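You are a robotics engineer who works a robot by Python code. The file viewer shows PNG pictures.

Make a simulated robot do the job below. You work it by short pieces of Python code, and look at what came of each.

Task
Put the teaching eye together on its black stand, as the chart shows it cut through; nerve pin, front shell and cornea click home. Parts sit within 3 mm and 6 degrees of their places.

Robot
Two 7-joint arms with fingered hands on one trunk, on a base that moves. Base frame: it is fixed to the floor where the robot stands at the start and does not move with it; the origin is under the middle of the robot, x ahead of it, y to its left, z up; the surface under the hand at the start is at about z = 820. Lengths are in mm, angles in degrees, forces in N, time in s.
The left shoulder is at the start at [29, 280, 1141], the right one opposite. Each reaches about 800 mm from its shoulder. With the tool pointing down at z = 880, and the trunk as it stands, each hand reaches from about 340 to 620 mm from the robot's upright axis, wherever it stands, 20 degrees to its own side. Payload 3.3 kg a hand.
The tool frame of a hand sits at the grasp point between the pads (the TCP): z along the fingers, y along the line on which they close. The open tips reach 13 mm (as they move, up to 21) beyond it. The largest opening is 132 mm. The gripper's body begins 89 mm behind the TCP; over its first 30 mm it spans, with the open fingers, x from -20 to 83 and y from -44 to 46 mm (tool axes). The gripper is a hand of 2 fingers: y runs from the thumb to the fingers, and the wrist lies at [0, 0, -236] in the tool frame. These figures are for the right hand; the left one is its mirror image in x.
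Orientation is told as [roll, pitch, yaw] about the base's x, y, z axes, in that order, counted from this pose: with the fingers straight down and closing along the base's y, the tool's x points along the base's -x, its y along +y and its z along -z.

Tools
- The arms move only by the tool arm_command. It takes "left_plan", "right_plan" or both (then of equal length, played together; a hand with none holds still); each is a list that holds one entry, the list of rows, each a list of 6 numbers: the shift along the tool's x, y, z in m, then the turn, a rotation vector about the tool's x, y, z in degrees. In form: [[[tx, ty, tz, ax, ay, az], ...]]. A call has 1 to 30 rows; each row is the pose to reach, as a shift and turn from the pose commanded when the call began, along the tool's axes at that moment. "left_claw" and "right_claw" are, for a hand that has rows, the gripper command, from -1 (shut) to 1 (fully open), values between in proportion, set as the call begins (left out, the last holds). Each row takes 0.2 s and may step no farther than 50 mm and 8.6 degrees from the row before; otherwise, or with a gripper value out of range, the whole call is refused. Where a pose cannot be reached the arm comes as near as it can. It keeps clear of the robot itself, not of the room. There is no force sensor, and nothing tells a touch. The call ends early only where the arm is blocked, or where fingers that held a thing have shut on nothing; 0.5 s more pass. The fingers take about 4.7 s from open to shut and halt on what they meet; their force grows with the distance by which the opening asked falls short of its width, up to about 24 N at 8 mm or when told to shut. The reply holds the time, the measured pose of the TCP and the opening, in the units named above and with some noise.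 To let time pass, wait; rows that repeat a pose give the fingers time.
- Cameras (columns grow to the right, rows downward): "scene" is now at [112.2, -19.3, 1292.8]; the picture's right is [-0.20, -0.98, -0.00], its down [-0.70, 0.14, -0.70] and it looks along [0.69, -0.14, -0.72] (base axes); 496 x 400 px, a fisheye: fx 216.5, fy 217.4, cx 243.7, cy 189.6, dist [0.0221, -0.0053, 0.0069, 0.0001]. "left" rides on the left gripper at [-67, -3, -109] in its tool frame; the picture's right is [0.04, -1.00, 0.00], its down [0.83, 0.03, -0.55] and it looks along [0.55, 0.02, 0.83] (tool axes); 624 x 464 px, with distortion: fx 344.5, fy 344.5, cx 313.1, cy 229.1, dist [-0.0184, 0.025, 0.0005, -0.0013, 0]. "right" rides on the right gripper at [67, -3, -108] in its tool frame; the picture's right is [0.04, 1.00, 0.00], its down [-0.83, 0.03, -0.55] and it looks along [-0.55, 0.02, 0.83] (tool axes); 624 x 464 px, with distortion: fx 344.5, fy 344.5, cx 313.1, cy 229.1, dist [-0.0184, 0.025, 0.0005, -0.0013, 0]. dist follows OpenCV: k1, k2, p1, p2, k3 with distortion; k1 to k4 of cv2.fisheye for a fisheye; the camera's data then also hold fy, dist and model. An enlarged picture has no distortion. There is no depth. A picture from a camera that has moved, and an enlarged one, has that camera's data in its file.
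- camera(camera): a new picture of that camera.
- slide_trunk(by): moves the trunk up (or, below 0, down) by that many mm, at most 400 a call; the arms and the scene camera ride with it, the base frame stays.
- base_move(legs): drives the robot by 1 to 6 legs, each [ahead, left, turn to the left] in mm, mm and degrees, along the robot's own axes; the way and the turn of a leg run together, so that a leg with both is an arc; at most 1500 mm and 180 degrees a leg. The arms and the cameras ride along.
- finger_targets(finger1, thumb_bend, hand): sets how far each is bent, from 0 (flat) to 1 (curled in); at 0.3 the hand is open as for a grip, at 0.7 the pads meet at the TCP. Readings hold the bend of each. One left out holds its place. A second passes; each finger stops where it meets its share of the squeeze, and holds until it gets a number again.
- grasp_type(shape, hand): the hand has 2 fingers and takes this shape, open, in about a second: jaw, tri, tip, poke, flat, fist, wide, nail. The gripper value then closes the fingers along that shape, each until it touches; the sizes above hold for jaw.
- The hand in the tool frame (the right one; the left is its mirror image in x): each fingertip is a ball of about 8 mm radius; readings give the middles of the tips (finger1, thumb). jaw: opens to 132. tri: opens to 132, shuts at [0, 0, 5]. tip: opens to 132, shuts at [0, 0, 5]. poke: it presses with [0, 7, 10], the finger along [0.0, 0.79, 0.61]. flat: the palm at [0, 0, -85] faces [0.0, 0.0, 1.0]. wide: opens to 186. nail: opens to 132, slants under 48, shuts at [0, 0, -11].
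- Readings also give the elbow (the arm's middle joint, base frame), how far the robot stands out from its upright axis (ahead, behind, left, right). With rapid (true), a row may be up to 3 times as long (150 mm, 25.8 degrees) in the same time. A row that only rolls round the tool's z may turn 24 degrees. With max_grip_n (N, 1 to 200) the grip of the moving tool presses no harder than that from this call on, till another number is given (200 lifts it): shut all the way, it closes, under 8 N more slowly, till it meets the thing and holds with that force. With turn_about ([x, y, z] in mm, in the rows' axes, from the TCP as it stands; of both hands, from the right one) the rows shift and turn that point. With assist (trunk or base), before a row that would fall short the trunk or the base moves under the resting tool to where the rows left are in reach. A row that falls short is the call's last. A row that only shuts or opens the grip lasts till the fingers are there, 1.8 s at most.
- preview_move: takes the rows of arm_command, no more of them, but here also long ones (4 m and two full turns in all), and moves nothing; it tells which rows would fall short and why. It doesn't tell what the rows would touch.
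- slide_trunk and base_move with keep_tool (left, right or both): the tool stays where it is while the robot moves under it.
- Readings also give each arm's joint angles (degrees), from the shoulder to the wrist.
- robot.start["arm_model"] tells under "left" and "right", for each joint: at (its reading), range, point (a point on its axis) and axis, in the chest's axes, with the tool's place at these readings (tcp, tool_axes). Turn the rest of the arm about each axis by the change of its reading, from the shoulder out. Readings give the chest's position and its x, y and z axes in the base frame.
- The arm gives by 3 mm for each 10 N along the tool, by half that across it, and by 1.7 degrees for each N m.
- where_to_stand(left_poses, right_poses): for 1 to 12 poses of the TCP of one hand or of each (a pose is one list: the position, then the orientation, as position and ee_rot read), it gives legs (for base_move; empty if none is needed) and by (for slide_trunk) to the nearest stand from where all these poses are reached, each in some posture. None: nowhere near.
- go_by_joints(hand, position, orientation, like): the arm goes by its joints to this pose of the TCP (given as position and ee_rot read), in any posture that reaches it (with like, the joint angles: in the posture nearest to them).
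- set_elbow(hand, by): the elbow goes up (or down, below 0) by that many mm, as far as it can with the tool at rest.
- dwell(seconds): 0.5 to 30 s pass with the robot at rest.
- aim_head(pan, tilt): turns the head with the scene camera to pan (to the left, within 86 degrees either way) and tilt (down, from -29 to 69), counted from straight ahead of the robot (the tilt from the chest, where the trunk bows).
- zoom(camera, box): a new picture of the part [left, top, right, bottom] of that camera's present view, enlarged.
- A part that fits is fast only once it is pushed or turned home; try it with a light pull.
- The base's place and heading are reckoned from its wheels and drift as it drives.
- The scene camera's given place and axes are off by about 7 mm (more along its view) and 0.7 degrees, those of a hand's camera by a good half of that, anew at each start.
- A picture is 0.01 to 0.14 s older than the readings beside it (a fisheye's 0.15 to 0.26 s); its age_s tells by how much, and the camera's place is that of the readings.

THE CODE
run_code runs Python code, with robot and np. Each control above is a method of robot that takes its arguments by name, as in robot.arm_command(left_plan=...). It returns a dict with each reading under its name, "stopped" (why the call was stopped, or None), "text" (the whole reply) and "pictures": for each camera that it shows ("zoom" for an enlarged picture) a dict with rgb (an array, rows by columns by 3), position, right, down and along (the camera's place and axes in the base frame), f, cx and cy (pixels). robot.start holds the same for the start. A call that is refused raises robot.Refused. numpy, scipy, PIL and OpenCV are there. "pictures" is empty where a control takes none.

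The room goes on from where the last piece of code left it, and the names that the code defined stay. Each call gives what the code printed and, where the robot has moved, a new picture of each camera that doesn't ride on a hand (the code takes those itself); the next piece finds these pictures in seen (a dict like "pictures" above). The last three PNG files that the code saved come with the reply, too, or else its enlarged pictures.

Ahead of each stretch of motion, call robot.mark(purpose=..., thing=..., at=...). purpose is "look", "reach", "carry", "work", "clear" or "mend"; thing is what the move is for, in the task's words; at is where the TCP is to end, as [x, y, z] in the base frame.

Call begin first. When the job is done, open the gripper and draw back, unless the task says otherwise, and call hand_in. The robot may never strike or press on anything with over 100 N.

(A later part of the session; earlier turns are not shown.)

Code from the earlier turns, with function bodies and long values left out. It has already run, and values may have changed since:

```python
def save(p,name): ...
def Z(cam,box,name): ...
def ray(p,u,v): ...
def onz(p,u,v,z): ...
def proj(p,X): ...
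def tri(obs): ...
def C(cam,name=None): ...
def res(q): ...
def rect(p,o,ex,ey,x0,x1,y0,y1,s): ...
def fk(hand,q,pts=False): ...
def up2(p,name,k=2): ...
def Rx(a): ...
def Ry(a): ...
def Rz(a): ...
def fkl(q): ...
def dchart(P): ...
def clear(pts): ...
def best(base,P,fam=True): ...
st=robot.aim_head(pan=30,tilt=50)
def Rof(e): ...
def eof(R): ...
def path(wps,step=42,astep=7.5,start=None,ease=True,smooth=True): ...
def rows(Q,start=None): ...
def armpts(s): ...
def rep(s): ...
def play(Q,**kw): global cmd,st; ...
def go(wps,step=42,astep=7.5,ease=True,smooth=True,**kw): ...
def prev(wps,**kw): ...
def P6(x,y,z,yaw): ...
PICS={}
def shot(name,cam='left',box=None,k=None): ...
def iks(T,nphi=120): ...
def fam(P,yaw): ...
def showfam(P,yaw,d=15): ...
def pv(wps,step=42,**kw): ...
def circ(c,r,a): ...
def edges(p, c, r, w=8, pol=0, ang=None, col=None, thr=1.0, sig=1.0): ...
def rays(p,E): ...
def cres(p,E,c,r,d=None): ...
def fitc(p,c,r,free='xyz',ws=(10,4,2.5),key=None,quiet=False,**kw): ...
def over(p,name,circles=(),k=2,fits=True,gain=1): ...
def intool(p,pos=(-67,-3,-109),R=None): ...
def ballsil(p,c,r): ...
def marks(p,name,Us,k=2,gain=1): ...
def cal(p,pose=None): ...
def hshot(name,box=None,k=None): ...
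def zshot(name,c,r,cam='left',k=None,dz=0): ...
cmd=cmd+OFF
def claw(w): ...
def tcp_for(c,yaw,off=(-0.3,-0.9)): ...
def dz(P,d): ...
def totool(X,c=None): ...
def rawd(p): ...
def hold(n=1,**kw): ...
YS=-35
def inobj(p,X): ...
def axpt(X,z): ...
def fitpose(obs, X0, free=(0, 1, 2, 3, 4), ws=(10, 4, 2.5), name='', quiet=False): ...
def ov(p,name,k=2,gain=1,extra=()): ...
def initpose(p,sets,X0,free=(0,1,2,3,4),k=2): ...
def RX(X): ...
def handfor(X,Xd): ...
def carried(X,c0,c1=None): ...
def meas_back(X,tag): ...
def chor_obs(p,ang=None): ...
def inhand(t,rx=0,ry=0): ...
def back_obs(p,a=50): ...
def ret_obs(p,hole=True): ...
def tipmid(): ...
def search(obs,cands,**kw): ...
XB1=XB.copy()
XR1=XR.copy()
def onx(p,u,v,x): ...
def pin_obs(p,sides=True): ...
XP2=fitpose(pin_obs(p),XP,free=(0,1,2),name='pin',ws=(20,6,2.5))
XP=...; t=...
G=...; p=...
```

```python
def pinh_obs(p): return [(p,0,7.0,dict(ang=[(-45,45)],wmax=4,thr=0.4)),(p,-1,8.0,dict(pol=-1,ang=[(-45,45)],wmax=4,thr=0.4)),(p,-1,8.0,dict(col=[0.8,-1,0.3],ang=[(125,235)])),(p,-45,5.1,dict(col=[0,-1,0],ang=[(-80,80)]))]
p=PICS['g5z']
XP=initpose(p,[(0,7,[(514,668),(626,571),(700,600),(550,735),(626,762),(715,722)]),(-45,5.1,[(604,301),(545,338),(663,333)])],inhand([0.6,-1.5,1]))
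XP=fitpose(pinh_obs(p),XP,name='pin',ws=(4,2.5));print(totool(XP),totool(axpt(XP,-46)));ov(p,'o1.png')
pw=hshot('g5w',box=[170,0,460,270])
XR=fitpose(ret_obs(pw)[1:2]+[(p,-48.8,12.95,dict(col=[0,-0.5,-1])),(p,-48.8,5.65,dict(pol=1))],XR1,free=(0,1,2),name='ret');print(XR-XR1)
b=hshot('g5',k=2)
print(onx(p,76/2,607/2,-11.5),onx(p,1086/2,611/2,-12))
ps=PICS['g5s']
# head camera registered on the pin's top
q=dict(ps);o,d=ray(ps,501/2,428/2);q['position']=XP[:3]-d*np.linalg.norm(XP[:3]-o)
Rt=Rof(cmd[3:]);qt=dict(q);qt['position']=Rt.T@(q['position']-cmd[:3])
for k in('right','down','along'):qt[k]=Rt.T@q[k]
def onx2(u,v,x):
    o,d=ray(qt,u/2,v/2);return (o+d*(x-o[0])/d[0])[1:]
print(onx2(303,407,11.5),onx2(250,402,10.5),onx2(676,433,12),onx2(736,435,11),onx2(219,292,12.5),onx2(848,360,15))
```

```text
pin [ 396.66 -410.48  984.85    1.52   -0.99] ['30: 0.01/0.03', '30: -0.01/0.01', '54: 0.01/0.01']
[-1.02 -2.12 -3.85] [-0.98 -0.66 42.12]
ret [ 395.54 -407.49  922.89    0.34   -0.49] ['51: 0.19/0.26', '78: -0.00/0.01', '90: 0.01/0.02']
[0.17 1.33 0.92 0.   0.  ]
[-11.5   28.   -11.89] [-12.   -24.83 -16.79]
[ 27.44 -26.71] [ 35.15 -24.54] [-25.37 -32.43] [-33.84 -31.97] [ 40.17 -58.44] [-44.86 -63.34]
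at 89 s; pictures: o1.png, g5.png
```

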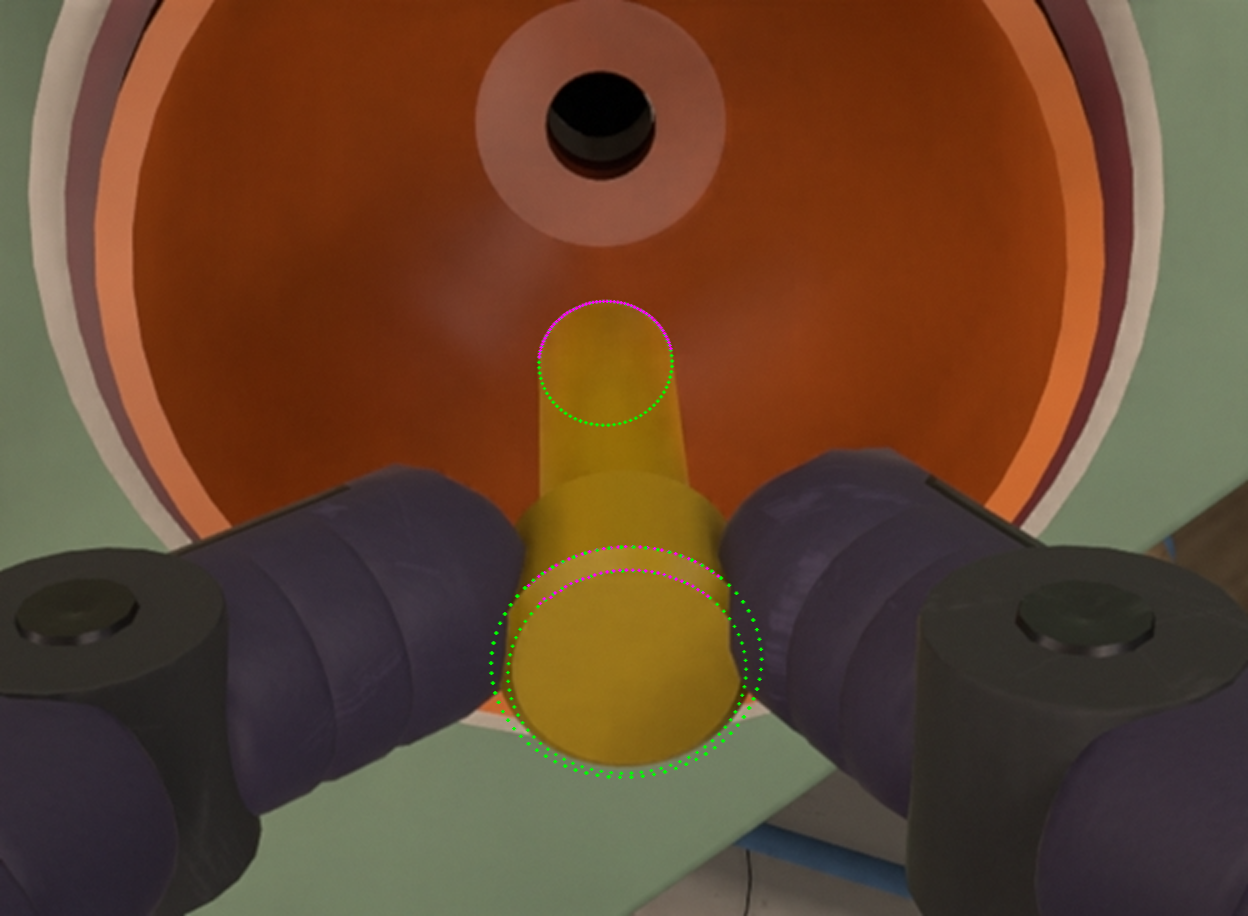

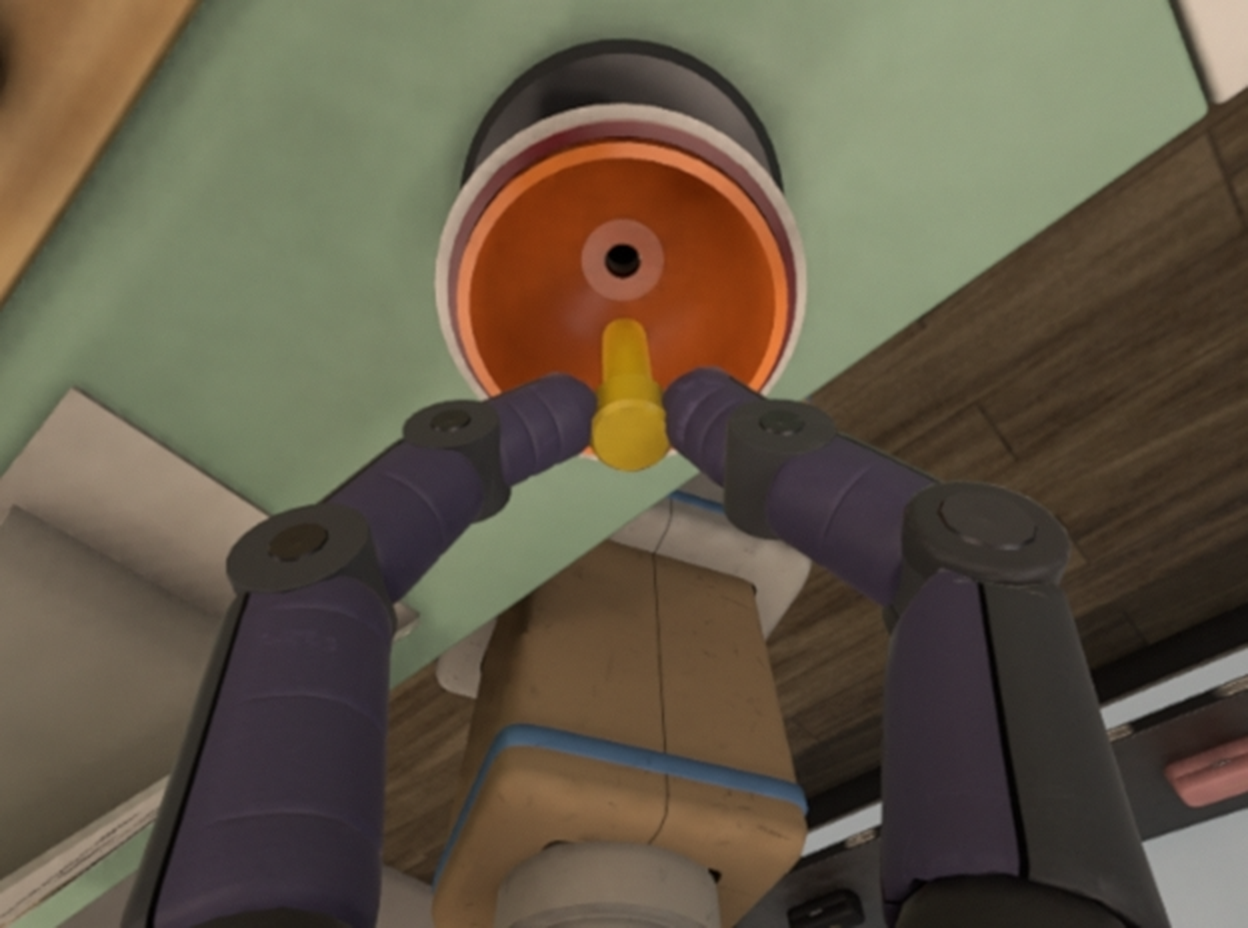

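```python
RS=5.25
def pinh_obs(p): return [(p,0,7.0,dict(ang=[(-45,45)],wmax=3,thr=0.4)),(p,-1,8.0,dict(pol=-1,ang=[(-45,45)],wmax=3,thr=0.4)),(p,-1,8.0,dict(ang=[(130,230)])),(p,-45,RS,dict(col=[0,-1,0],ang=[(-80,80)]))]
p=PICS['g5z']
X0=inhand([0.9,-1.9,0.9]);X0=initpose(p,[(0,7,[(514,668),(626,571),(700,600),(550,735),(626,762),(715,722)]),(-45,RS,[(604,301),(545,338),(663,333)])],X0,free=(0,1,3,4))
for fr in((0,1,3,4),(0,1,2,3,4)):
    XP=fitpose(pinh_obs(p),X0,free=fr,name='pin',ws=(4,2.5));print(totool(XP),totool(axpt(XP,-46)))
XP_=fitpose(pinh_obs(p)[:3],XP,free=(0,1,2),name='pinhead',ws=(4,2.5));print(totool(XP_))
print(totool(fitc(p,axpt(XP,-45),RS,'xyr',col=[0,-1,0],ang=[(-85,85)],key='tip',ws=(3,2))))
ov(p,'o1.png')
q=dict(ps);o,d=ray(ps,501/2,428/2);q['position']=XP[:3]-d*np.linalg.norm(XP[:3]-o);qt['position']=Rt.T@(q['position']-cmd[:3])
for w in (8,9,10,11.5):
    print(w,onx(p,76/2,607/2,-w)[1:],onx2(303,407,w),'|',onx(p,1086/2,611/2,-w)[1:],onx2(676,433,w),'|',onx(b,298/2,540/2,-w-1)[1:],onx2(219,292,w+1),'|',onx(b,988/2,518/2,-w-3)[1:],onx2(848,360,w+3))
```

```text
pin [ 394.6  -408.95  980.1     1.17   -1.56] ['30: -0.00/0.01', '30: 0.04/0.04', '34: 0.03/0.03', '54: 0.01/0.01']
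[ 1.55 -2.05  0.9 ] [ 1.06 -0.56 46.87]
pin [ 394.73 -409.04  980.36    1.21   -1.5 ] ['30: -0.02/0.02', '30: 0.02/0.02', '34: -0.00/0.01', '54: 0.00/0.01']
[ 1.39 -2.05  0.64] [ 0.96 -0.56 46.61]
pinhead [ 394.73 -409.04  980.36    1.21   -1.5 ] ['30: -0.02/0.02', '30: 0.02/0.02', '34: -0.00/0.00']
[ 1.39 -2.05  0.64]
g5z tip [ 395.85 -408.09  935.39    5.27] n 57/57 rms 0.02
[ 1.01 -0.62 45.61]
8 [29.96 -5.77] [ 27.79 -11.2 ] | [-26.41 -10.09] [-26.6  -16.13] | [ 43.2  -38.62] [ 40.87 -43.77] | [-46.43 -40.98] [-46.7  -47.82]
9 [29.4  -7.52] [ 27.77 -13.06] | [-26.02 -11.76] [-26.42 -17.98] | [ 42.4  -39.83] [ 40.8  -45.52] | [-45.65 -42.19] [-46.44 -49.56]
10 [28.84 -9.27] [ 27.74 -14.93] | [-25.62 -13.44] [-26.23 -19.82] | [ 41.6  -41.05] [ 40.73 -47.26] | [-44.88 -43.41] [-46.17 -51.3 ]
11.5 [ 28.   -11.89] [ 27.71 -17.72] | [-25.03 -15.96] [-25.96 -22.59] | [ 40.41 -42.87] [ 40.62 -49.88] | [-43.71 -45.23] [-45.78 -53.92]
at 89 s; pictures: o1.png
```

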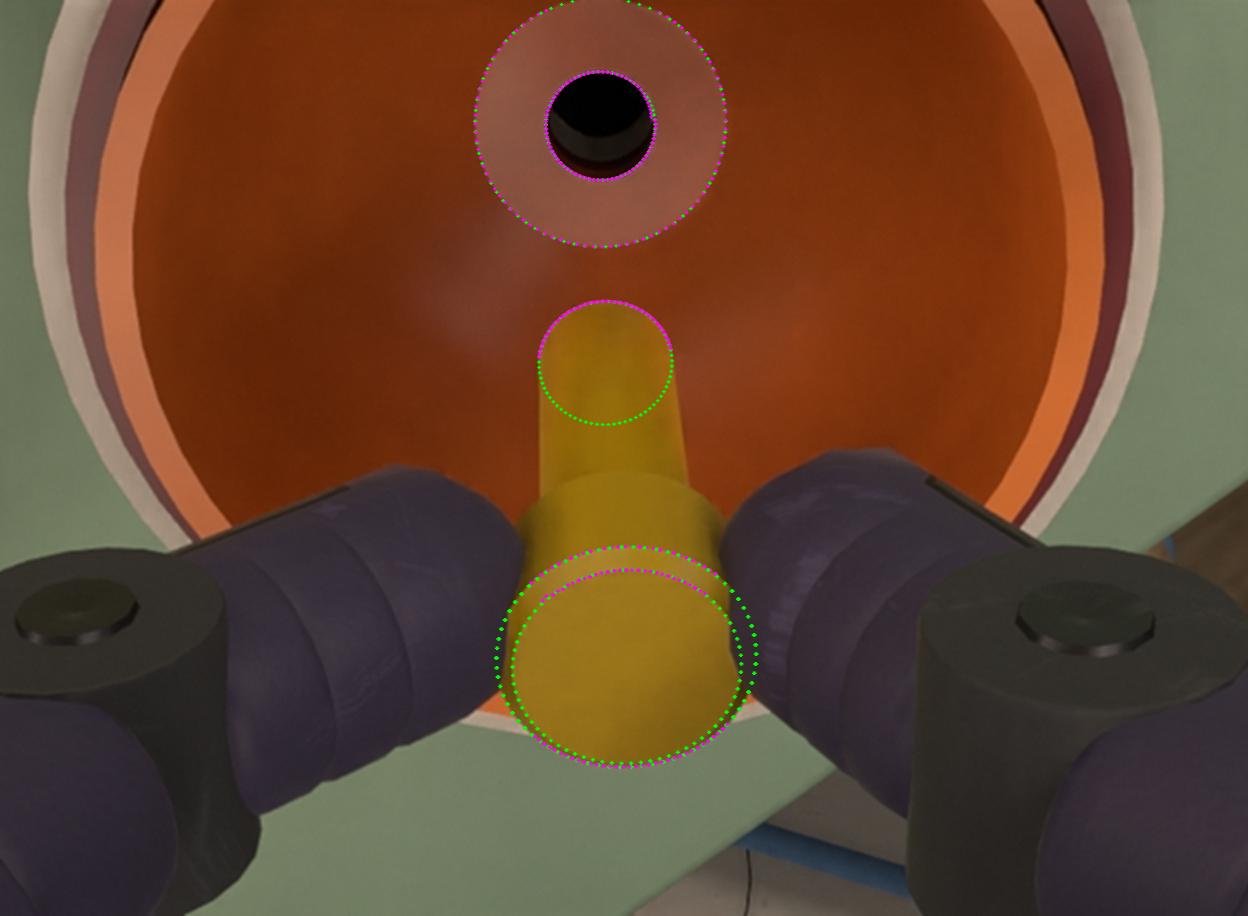

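```python
def meas_pin(XP,XR,tag,tip=True):
    p=hshot(tag+'z',box=[250,115,380,245]);pw=hshot(tag+'w',box=[150,0,480,300])
    XP=fitpose(pinh_obs(p)[:4 if tip else 3],XP,free=(0,1,2,3,4) if tip else (0,1,2),name='pin',ws=(4,2.5))
    XR=fitpose([(pw,0,38.97,dict(col=[0,1,1],ang=[(-60,60),(120,240)],wmax=6)),(p,-48.8,12.95,dict(col=[0,-0.5,-1],ang=[(-130,130)])),(p,-48.8,5.65,dict(pol=1,ang=[(-70,70)],wmax=4))],XR,name='ret',ws=(16,5,2.5))
    XB=fitpose([(pw,0,50,dict(col=[-1,0,0],ang=[(-65,65)]))]+back_obs(pw)[1:],XR-(XR1-XB1),free=(0,1,2),name='back')
    print('intool',totool(XP),'tip-hole',axpt(XP,-46)-axpt(XR,-48.8),'ret-back',axpt(XR,-48.8)-axpt(XB,-37.2),'tip-back',axpt(XP,-46)-axpt(XB,-43.6))
    ov(p,'o1.png');ov(pw,'o2.png');return XP,XR,XB
G=cmd+np.r_[axpt(XR,-48.8)+[0,0,4]-axpt(XP,-46),0,0,0];c0=cmd.copy()
go([dz(G,12),G],step=10)
XP,XR,XB=meas_pin(carried(XP,c0),XR,'g6')
```

```text
t 92.1 stop None pos [396.5, -408.8, 924.0] [-0.1, 0.2, -35.0] d [-0.56 -1.51 -0.71 -0.1   0.2   0.  ] 
  gap 12.3 [0.67, 0.66] [[0.5, 12.7, 4.9], [0.1, -14.1, 3.9]] q [89.6, 8.0, -117.3, 94.7, -62.7, -2.9, -71.2] elb [528.0, -282.5, 1326.1] chest [109.7, -182.7, 1340.7] clr 180
   ["left joints allow a turn about the tool's z of: [110.0, -250.0]"]
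pin [ 394.85 -408.26  924.35    1.19   -1.45] ['30: -0.03/0.03', '30: 0.02/0.02', '30: -0.00/0.02', '45: 0.00/0.02']
ret [ 395.41 -408.46  922.95    0.27   -0.02] ['76: 0.00/0.02', '87: -0.00/0.02', '47: 0.02/0.02']
back [ 394.75 -407.34  912.19    0.23    0.07] ['44: -0.06/0.06', '31: 0.07/0.07', '20: -0.03/0.04']
intool [ 1.25 -2.07  0.36] tip-hole [0.59 0.92 4.23] ret-back [ 0.72 -1.03 -0.84] tip-back [ 1.32 -0.14  9.79]
at 92 s; pictures: scene, o1.png, o2.png
```

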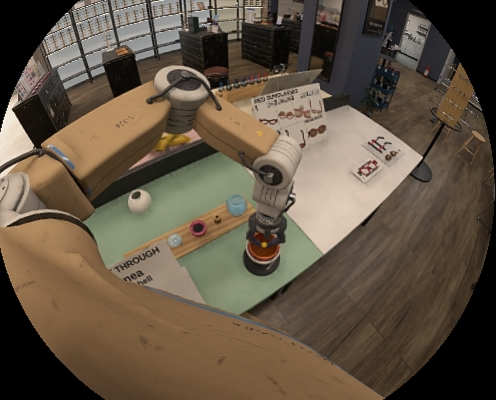

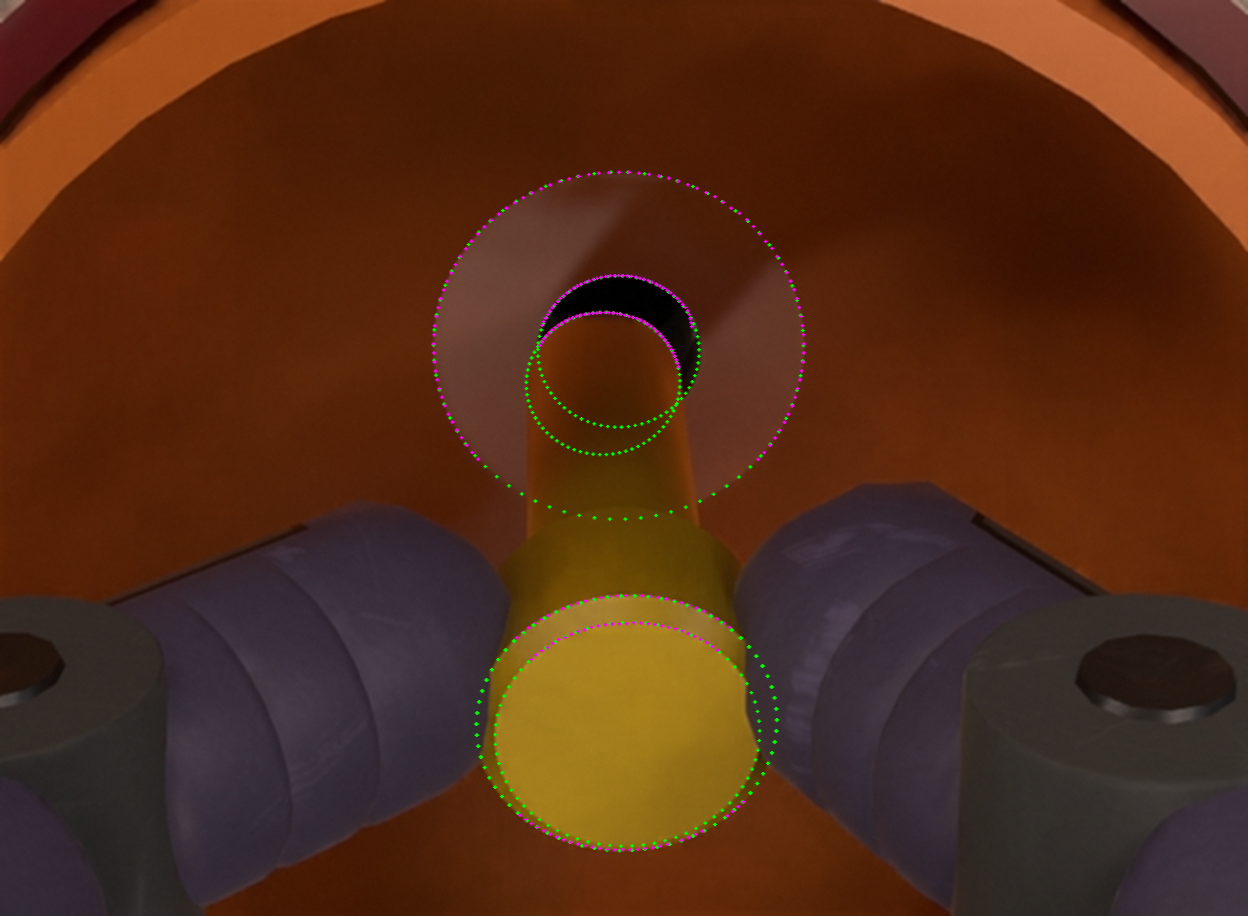

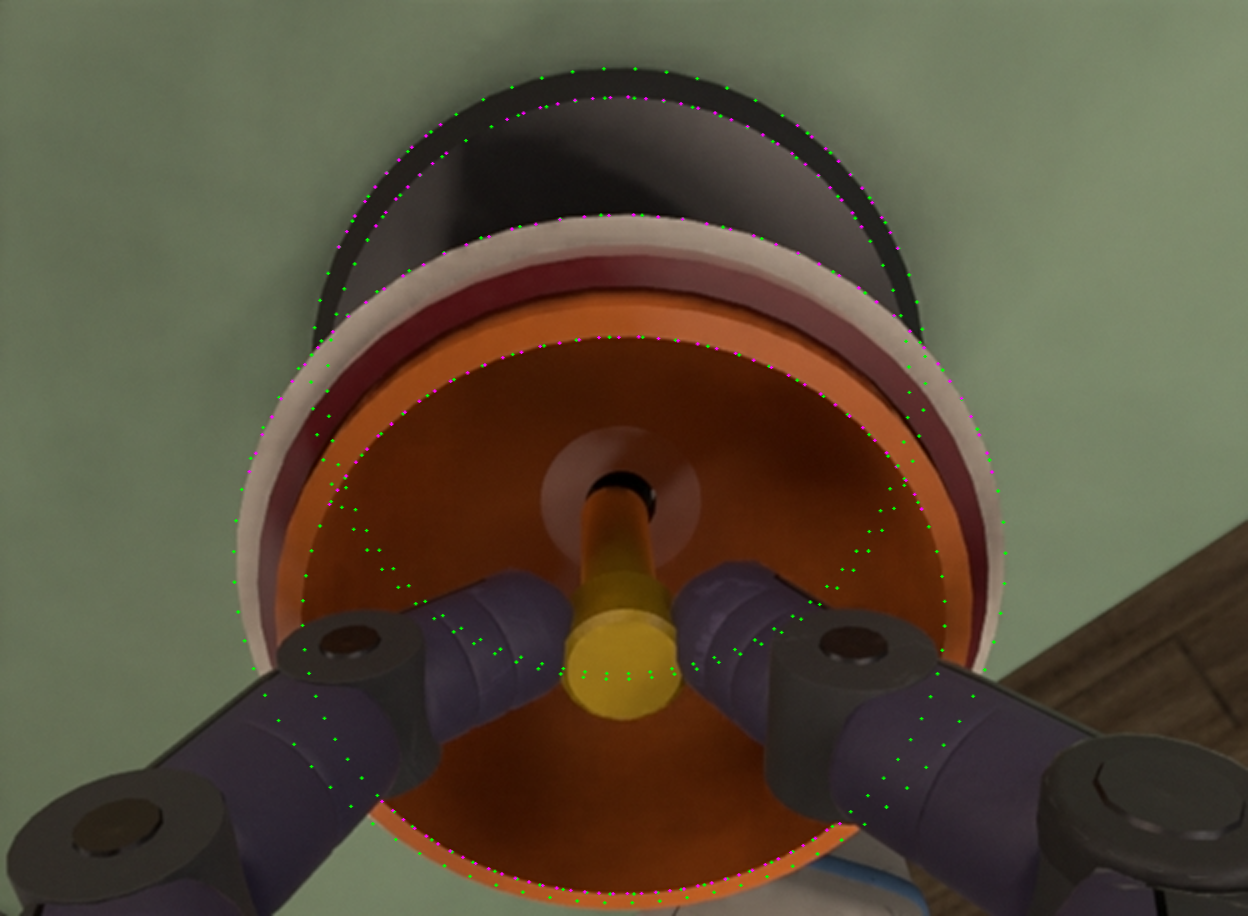

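```python
def tipto(d,step=1.5,first=True):
    global XP
    G=cmd+np.r_[d,0,0,0];c0=cmd.copy()
    go([np.r_[G[:2],c0[2]+0.3*d[2],G[3:]],G] if first else [G],step=step,ease=False)
    XP=carried(XP,c0)
tipto(axpt(XR,-48.8)+[0,0,1]-axpt(XP,-46),step=2)
XP,XR,XB=meas_pin(XP,XR,'g7')
e=axpt(XP,-46)-axpt(XR,-48.8)
if np.linalg.norm(e[:2])<0.9:
    tipto(axpt(XR,-48.8)+[0,0,-5.3]-axpt(XP,-46))
    XP,XR,XB=meas_pin(XP,XR,'g8',tip=False)
```

```text
t 92.7 stop None pos [396.8, -409.9, 922.1] [-0.1, 0.2, -35.0] d [ 0.33 -1.7   0.62 -0.1   0.2   0.  ] 
  gap 12.3 [0.67, 0.66] [[0.5, 12.7, 4.9], [0.1, -14.1, 3.9]] q [89.3, 7.7, -117.4, 94.0, -62.5, -2.9, -71.5] elb [525.5, -283.8, 1324.6] chest [109.7, -182.8, 1340.7] clr 181
   ["left joints allow a turn about the tool's z of: [110.0, -250.0]"]
pin [ 394.25 -409.17  921.1     1.21   -1.49] ['30: -0.02/0.02', '30: 0.02/0.02', '32: 0.00/0.02', '54: 0.01/0.02']
ret [ 395.22 -408.12  922.14    0.26   -0.01] ['71: 0.01/0.03', '87: -0.01/0.02', '47: 0.02/0.02']
back [ 394.56 -407.01  911.3     0.21    0.08] ['44: -0.08/0.08', '31: 0.06/0.06', '20: -0.02/0.04']
intool [ 1.26 -2.07  0.39] tip-hole [ 0.21 -0.3   1.78] ret-back [ 0.72 -1.03 -0.76] tip-back [ 0.94 -1.35  7.42]
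t 94.1 stop None pos [397.1, -409.4, 915.4] [-0.1, 0.2, -35.0] d [ 0.84 -1.5   0.99 -0.1   0.2   0.  ] 
  gap 12.3 [0.67, 0.66] [[0.5, 12.7, 4.9], [0.1, -14.1, 3.9]] q [88.2, 7.5, -118.0, 93.0, -61.8, -3.5, -72.2] elb [522.0, -284.4, 1319.1] chest [109.7, -182.8, 1340.7] clr 180
   ["left joints allow a turn about the tool's z of: [110.0, -250.0]"]
pin [ 394.02 -408.84  913.95    1.21   -1.49] ['30: -0.02/0.02', '30: 0.01/0.01', '21: -0.01/0.03']
ret [ 394.64 -408.2   922.92    0.25   -0.03] ['55: 0.00/0.02', '87: -0.01/0.01', '18: 0.05/0.07']
back [ 393.97 -407.09  911.71    0.21    0.06] ['44: -0.08/0.09', '31: 0.06/0.06', '20: -0.02/0.04']
intool [ 1.29 -2.05  0.46] tip-hole [ 0.55  0.11 -6.14] ret-back [ 0.73 -1.03 -0.4 ] tip-back [ 1.29 -0.94 -0.14]
at 94 s; pictures: scene, o1.png, o2.png
```

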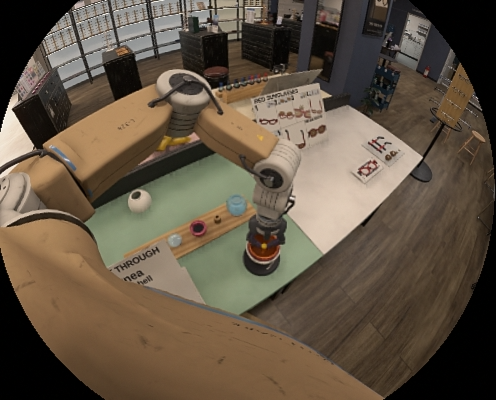

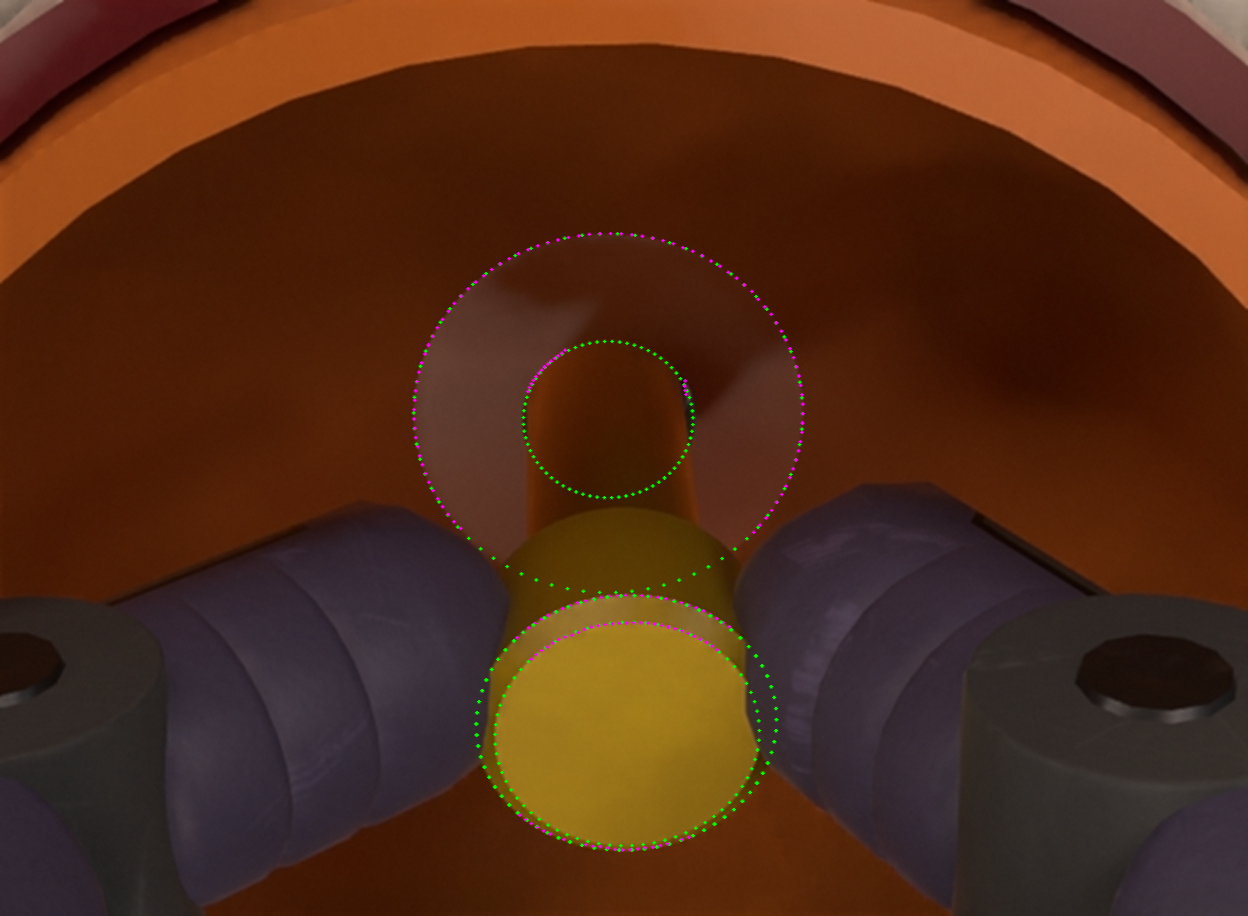

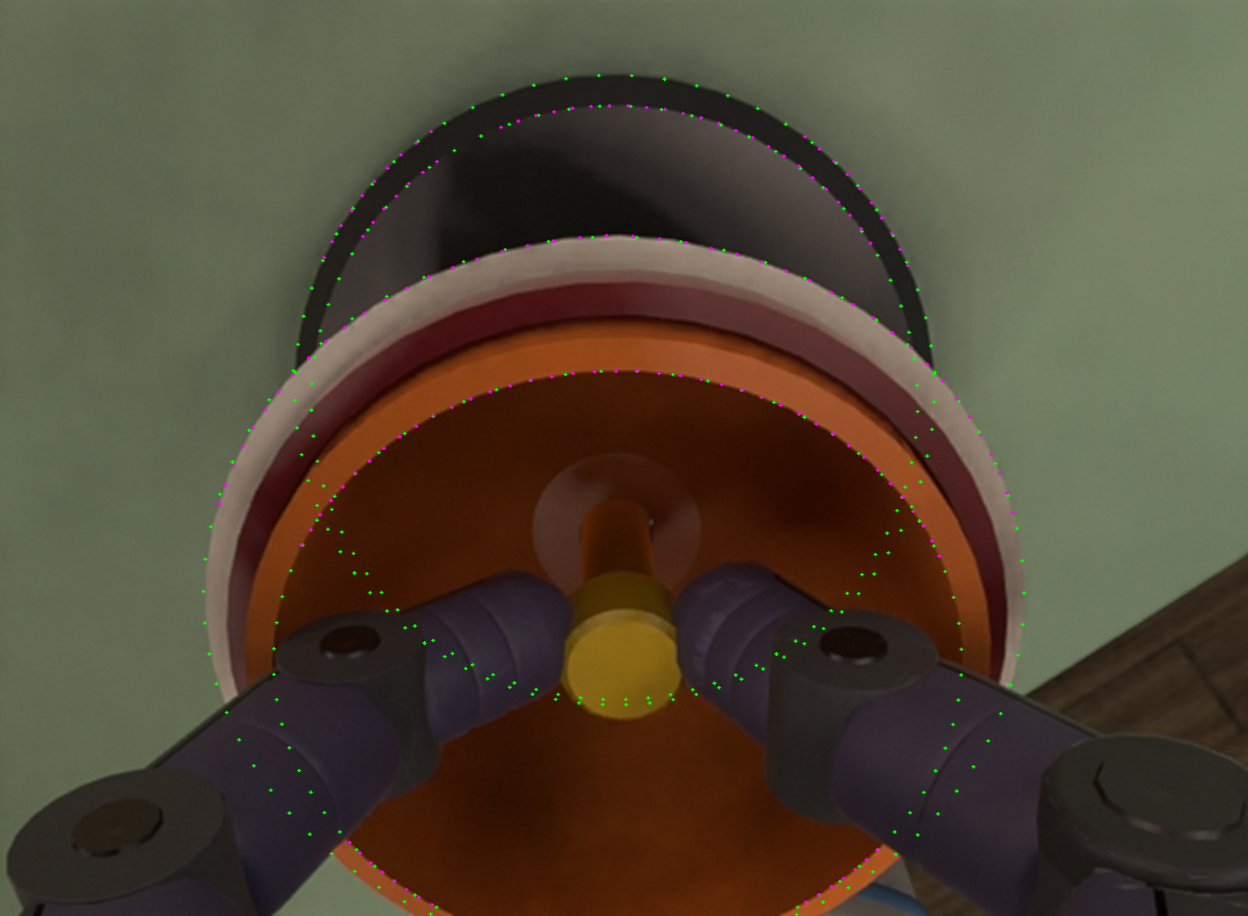

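```python
robot.mark(purpose='work',thing='optic nerve pin',at=[395.,-407.,911.])
c0=cmd.copy()
play([c0+[-0.8,0.5,0.2,0,0,0],c0+[-1.55,1.0,0.2,0,0,0],c0+[-1.55,1.0,-0.3,0,0,0]])
XP,XR,XB=meas_pin(carried(XP,c0),XR,'g9',tip=False)
e=axpt(XP,-46)-axpt(XB,-43.6)
if np.linalg.norm(e[:2])<0.9:
    tipto(np.r_[-e[:2]*0.7,-3.2],step=1.2)
    XP,XR,XB=meas_pin(XP,XR,'g10',tip=False)
zshot('g10s',[397,-405,935],45,'scene',k=2,dz=25);
```

```text
t 94.9 stop None pos [395.3, -408.6, 914.8] [-0.1, 0.1, -35.0] d [ 0.59 -1.7   0.69 -0.1   0.1   0.  ] 
  gap 12.3 [0.67, 0.66] [[0.5, 12.7, 4.9], [0.1, -14.1, 3.9]] q [88.3, 7.5, -117.8, 93.5, -61.9, -3.7, -71.8] elb [523.0, -283.4, 1318.0] chest [109.7, -182.7, 1340.7] clr 180
   ["left joints allow a turn about the tool's z of: [110.0, -250.0]"]
pin [ 391.95 -407.45  912.63    1.21   -1.49] ['30: -0.05/0.05', '30: 0.02/0.02', '23: -0.01/0.05']
ret [ 394.49 -408.14  921.85    0.28   -0.04] ['59: 0.00/0.03', '87: -0.02/0.02', '46: 0.04/0.05']
back [ 393.78 -407.08  910.84    0.24    0.04] ['44: -0.06/0.07', '31: 0.06/0.06', '20: -0.01/0.04']
intool [ 1.94 -2.03  1.48] tip-hole [-1.38  1.42 -6.4 ] ret-back [ 0.77 -0.98 -0.59] tip-back [-0.6   0.41 -0.58]
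t 95.9 stop None pos [396.7, -409.2, 910.7] [-0.1, 0.2, -35.0] d [ 1.57 -2.01 -0.21 -0.1   0.2   0.  ] 
  gap 12.2 [0.67, 0.66] [[-0.5, 13.3, 5.3], [0.1, -14.1, 3.9]] q [87.8, 7.3, -118.1, 92.8, -61.6, -3.8, -72.2] elb [521.5, -285.6, 1316.1] chest [109.7, -182.7, 1340.7] clr 179
   ["left joints allow a turn about the tool's z of: [110.0, -250.0]"]
pin [ 392.93 -407.86  910.17    1.21   -1.49] ['30: -0.03/0.03', '30: 0.02/0.02', '25: -0.00/0.02']
ret [ 394.97 -407.49  922.61   -0.26    0.37] ['51: 0.01/0.02', '87: -0.02/0.02', '37: 0.05/0.06']
back [ 394.59 -406.45  911.13   -0.3     0.46] ['13: 0.01/0.15', '32: 0.02/0.04', '20: -0.05/0.07']
intool [ 1.42 -1.81  0.74] tip-hole [-0.53  0.83 -9.62] ret-back [ 0.36 -1.06 -0.12] tip-back [-0.12 -0.2  -3.34]
at 96 s; pictures: scene, o1.png, o2.png, g10s.png
```

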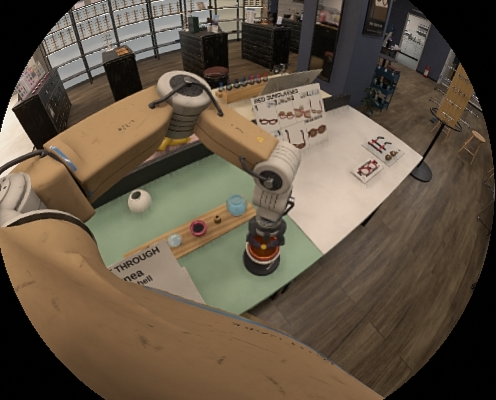

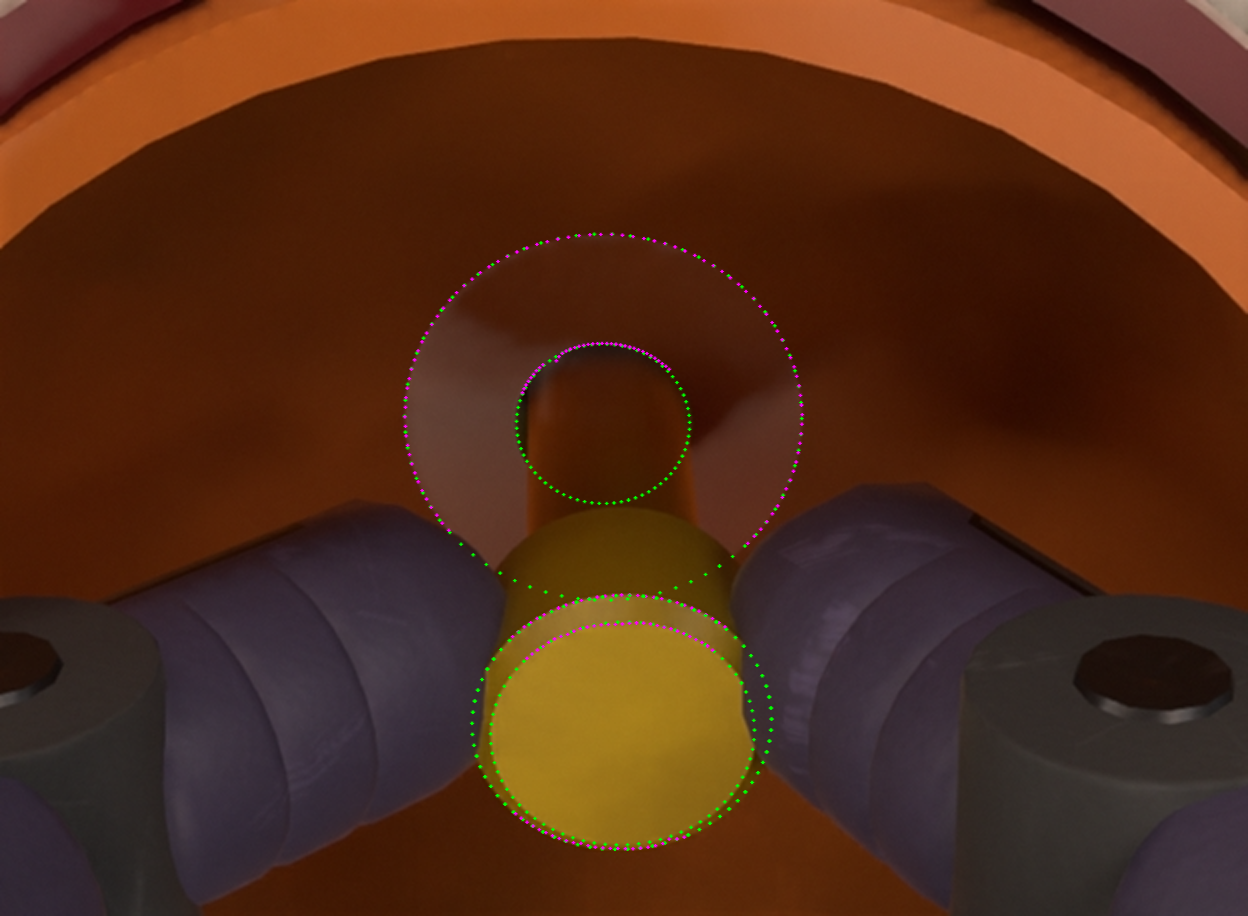

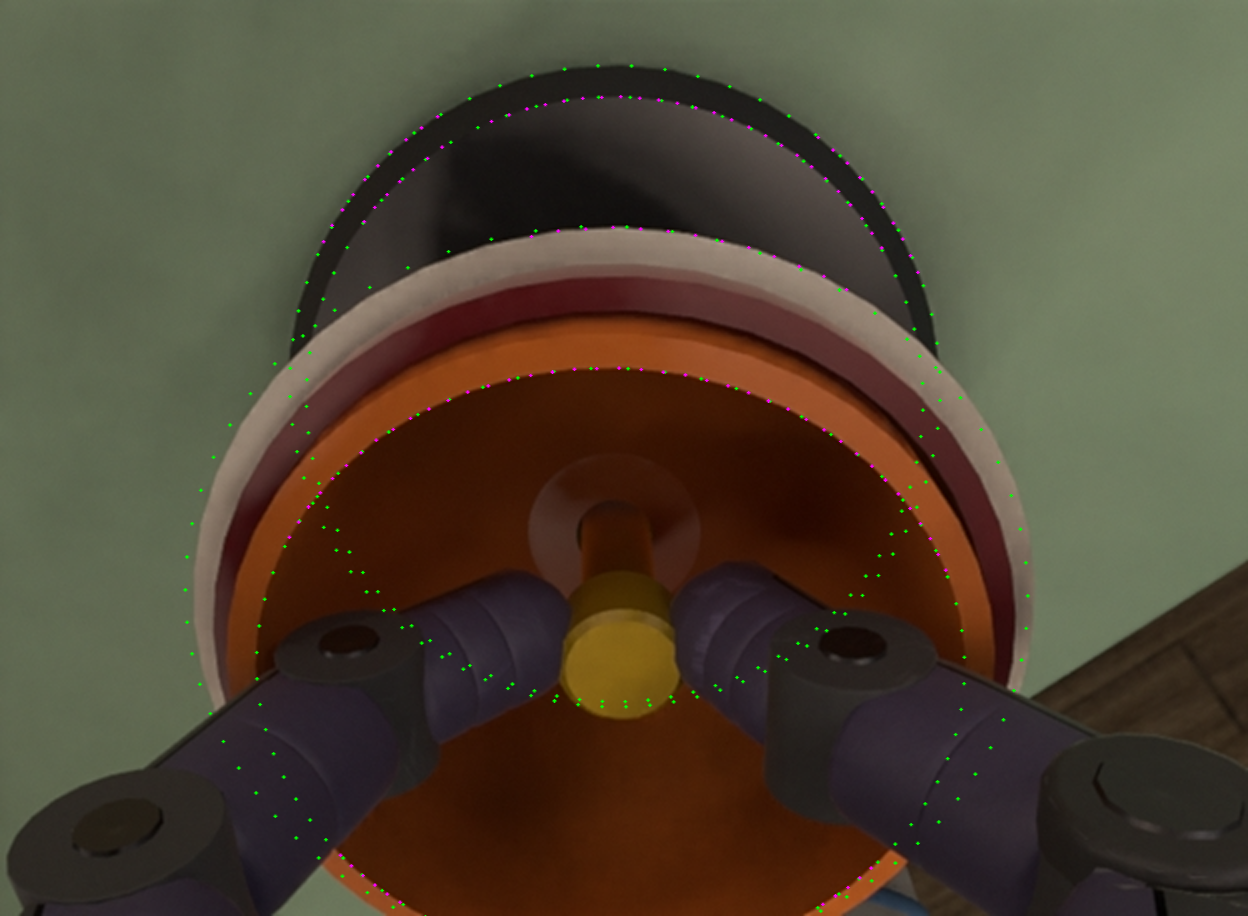

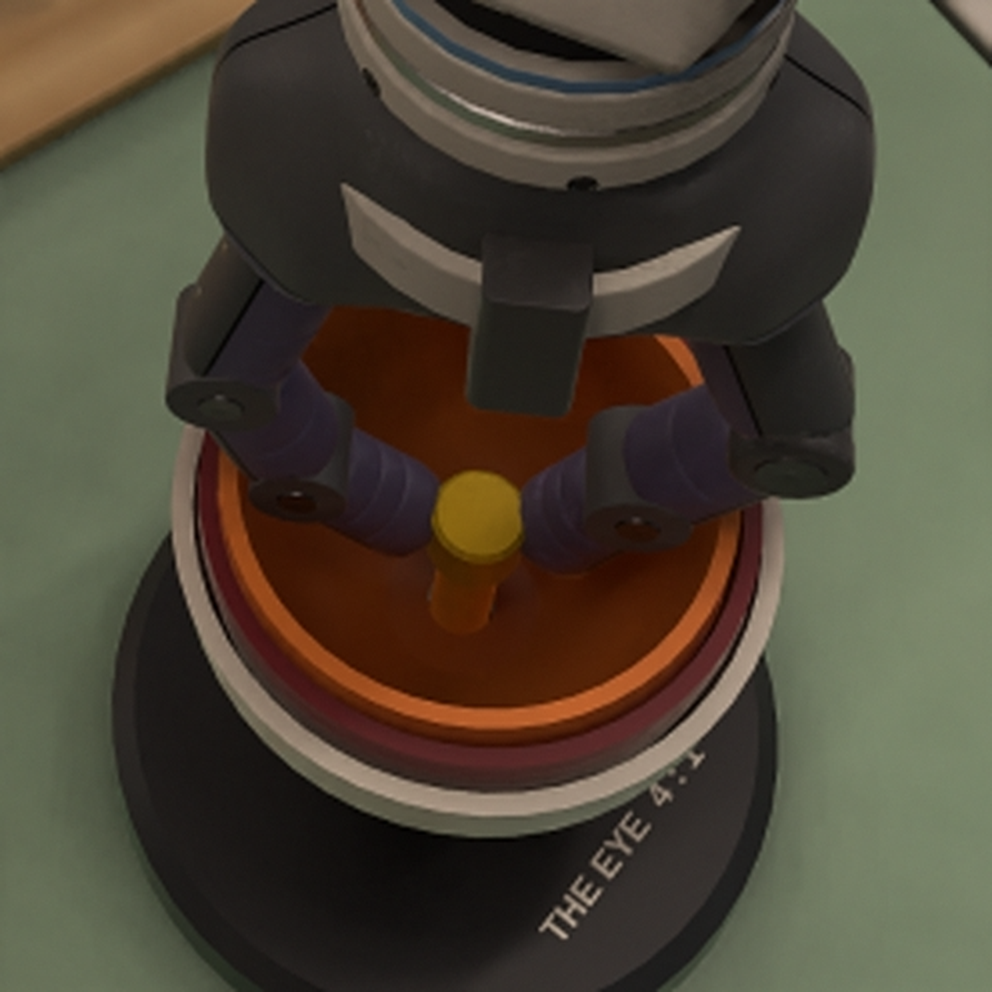

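```python
robot.mark(purpose='clear',thing='optic nerve pin',at=[395.,-407.,911.])
st=robot.finger_targets(thumb_bend=0.615,hand='left');rep(st)
hshot('g11w',box=[150,0,480,300],k=2)
zshot('g11s',[397,-405,935],45,'scene',k=2,dz=25);
```

```text
t 96.8 stop None pos [396.8, -409.2, 911.4] [-0.1, 0.1, -35.0] d [ 1.67 -2.01  0.49 -0.1   0.1   0.  ] 
  gap 17.5 [0.69, 0.59] [[0.1, 10.0, 5.7], [-0.1, -22.0, 2.3]] q [87.9, 7.4, -118.1, 92.9, -61.6, -3.8, -72.2] elb [521.5, -285.6, 1316.1] chest [109.7, -182.5, 1340.7] clr 179
at 97 s; pictures: scene, g11w.png, g11s.png
```

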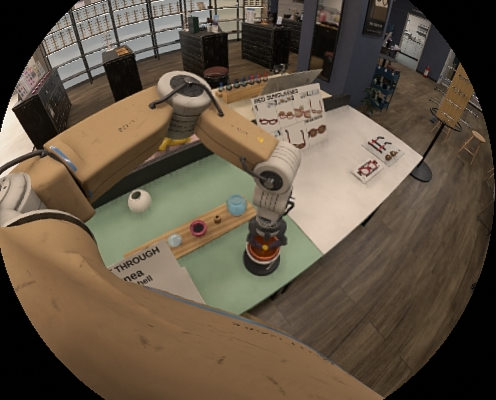

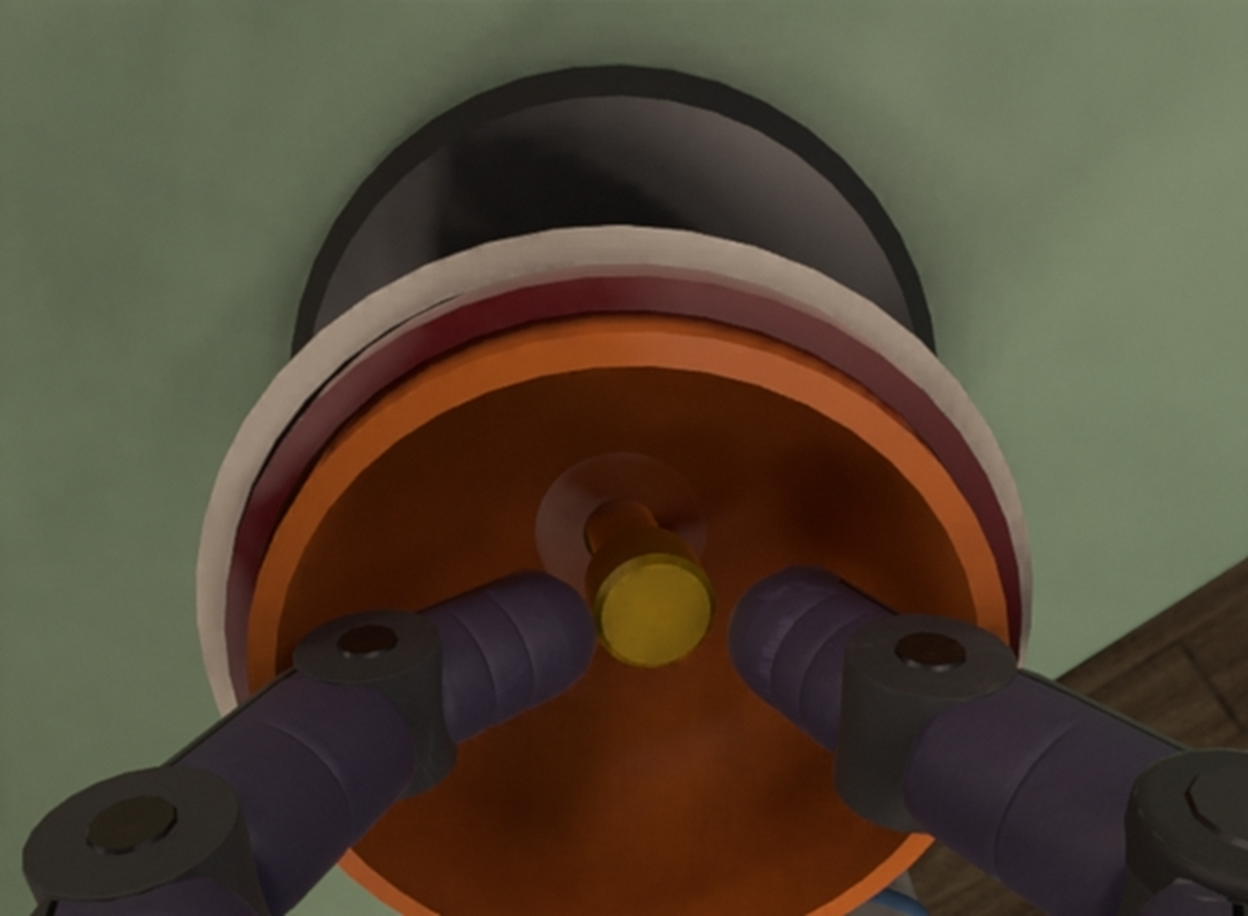

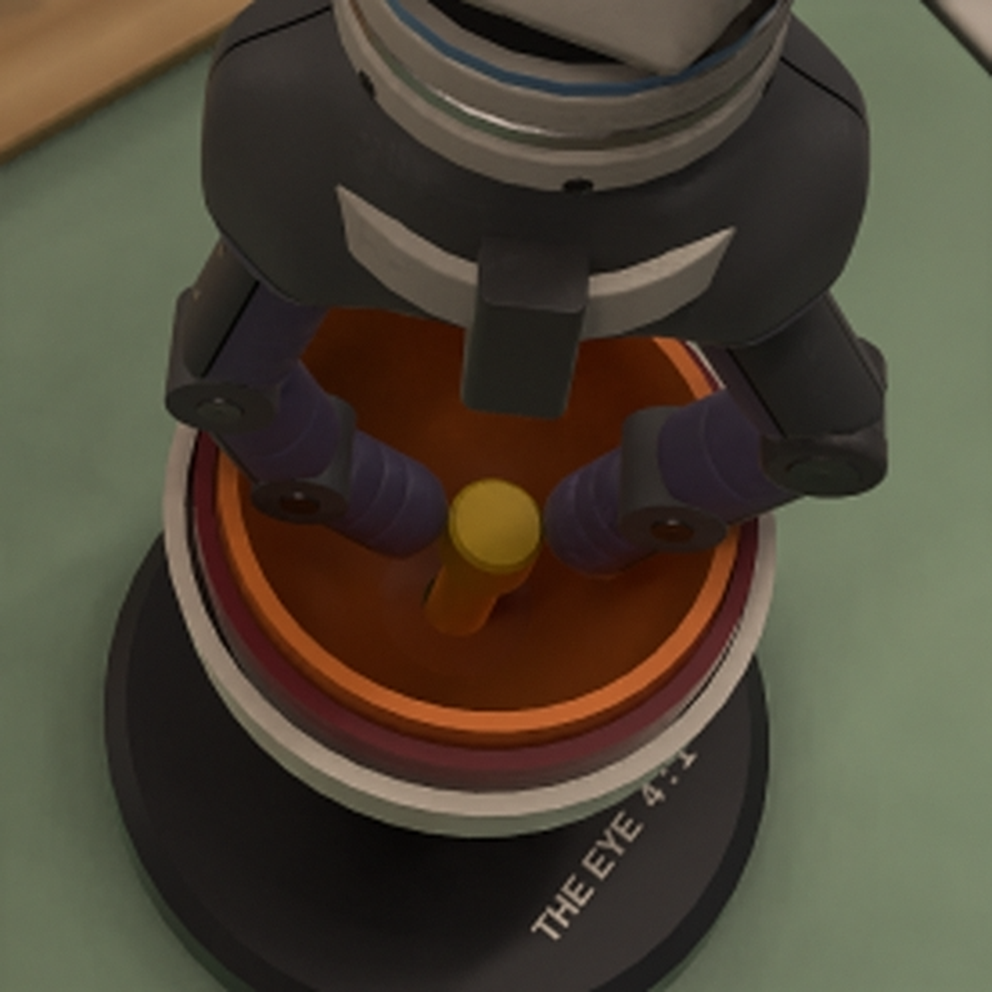

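```python
p=hshot('g12z',box=[250,115,380,245]);over(p,'o1.png',gain=1.8)
pw=hshot('g12w',box=[150,0,480,300])
XR=fitpose([(pw,0,38.97,dict(col=[0,1,1],ang=[(-60,60),(120,240)])),(p,-48.8,12.95,dict(col=[0,-0.5,-1],ang=[(-100,100)]))],XR+[-1,-1.6,0,0.8,-0.6],name='ret',ws=(16,5,2.5))
XB=fitpose([(pw,0,50,dict(col=[-1,0,0],ang=[(-65,65)]))]+back_obs(pw)[1:],np.r_[XB[:3],0.22,0.05],free=(0,1,2),name='back');print(totool(XB),totool(XR))
```

```text
ret [ 393.62 -409.12  921.81    0.83   -0.32] ['53: 0.00/0.03', '67: -0.00/0.01']
back [ 394.   -407.24  910.72    0.22    0.05] ['44: -0.05/0.05', '31: 0.05/0.05', '20: -0.01/0.06']
[ 0.89 -0.69  0.18] [  0.13  -2.44 -10.9 ]
at 97 s; pictures: o1.png
```

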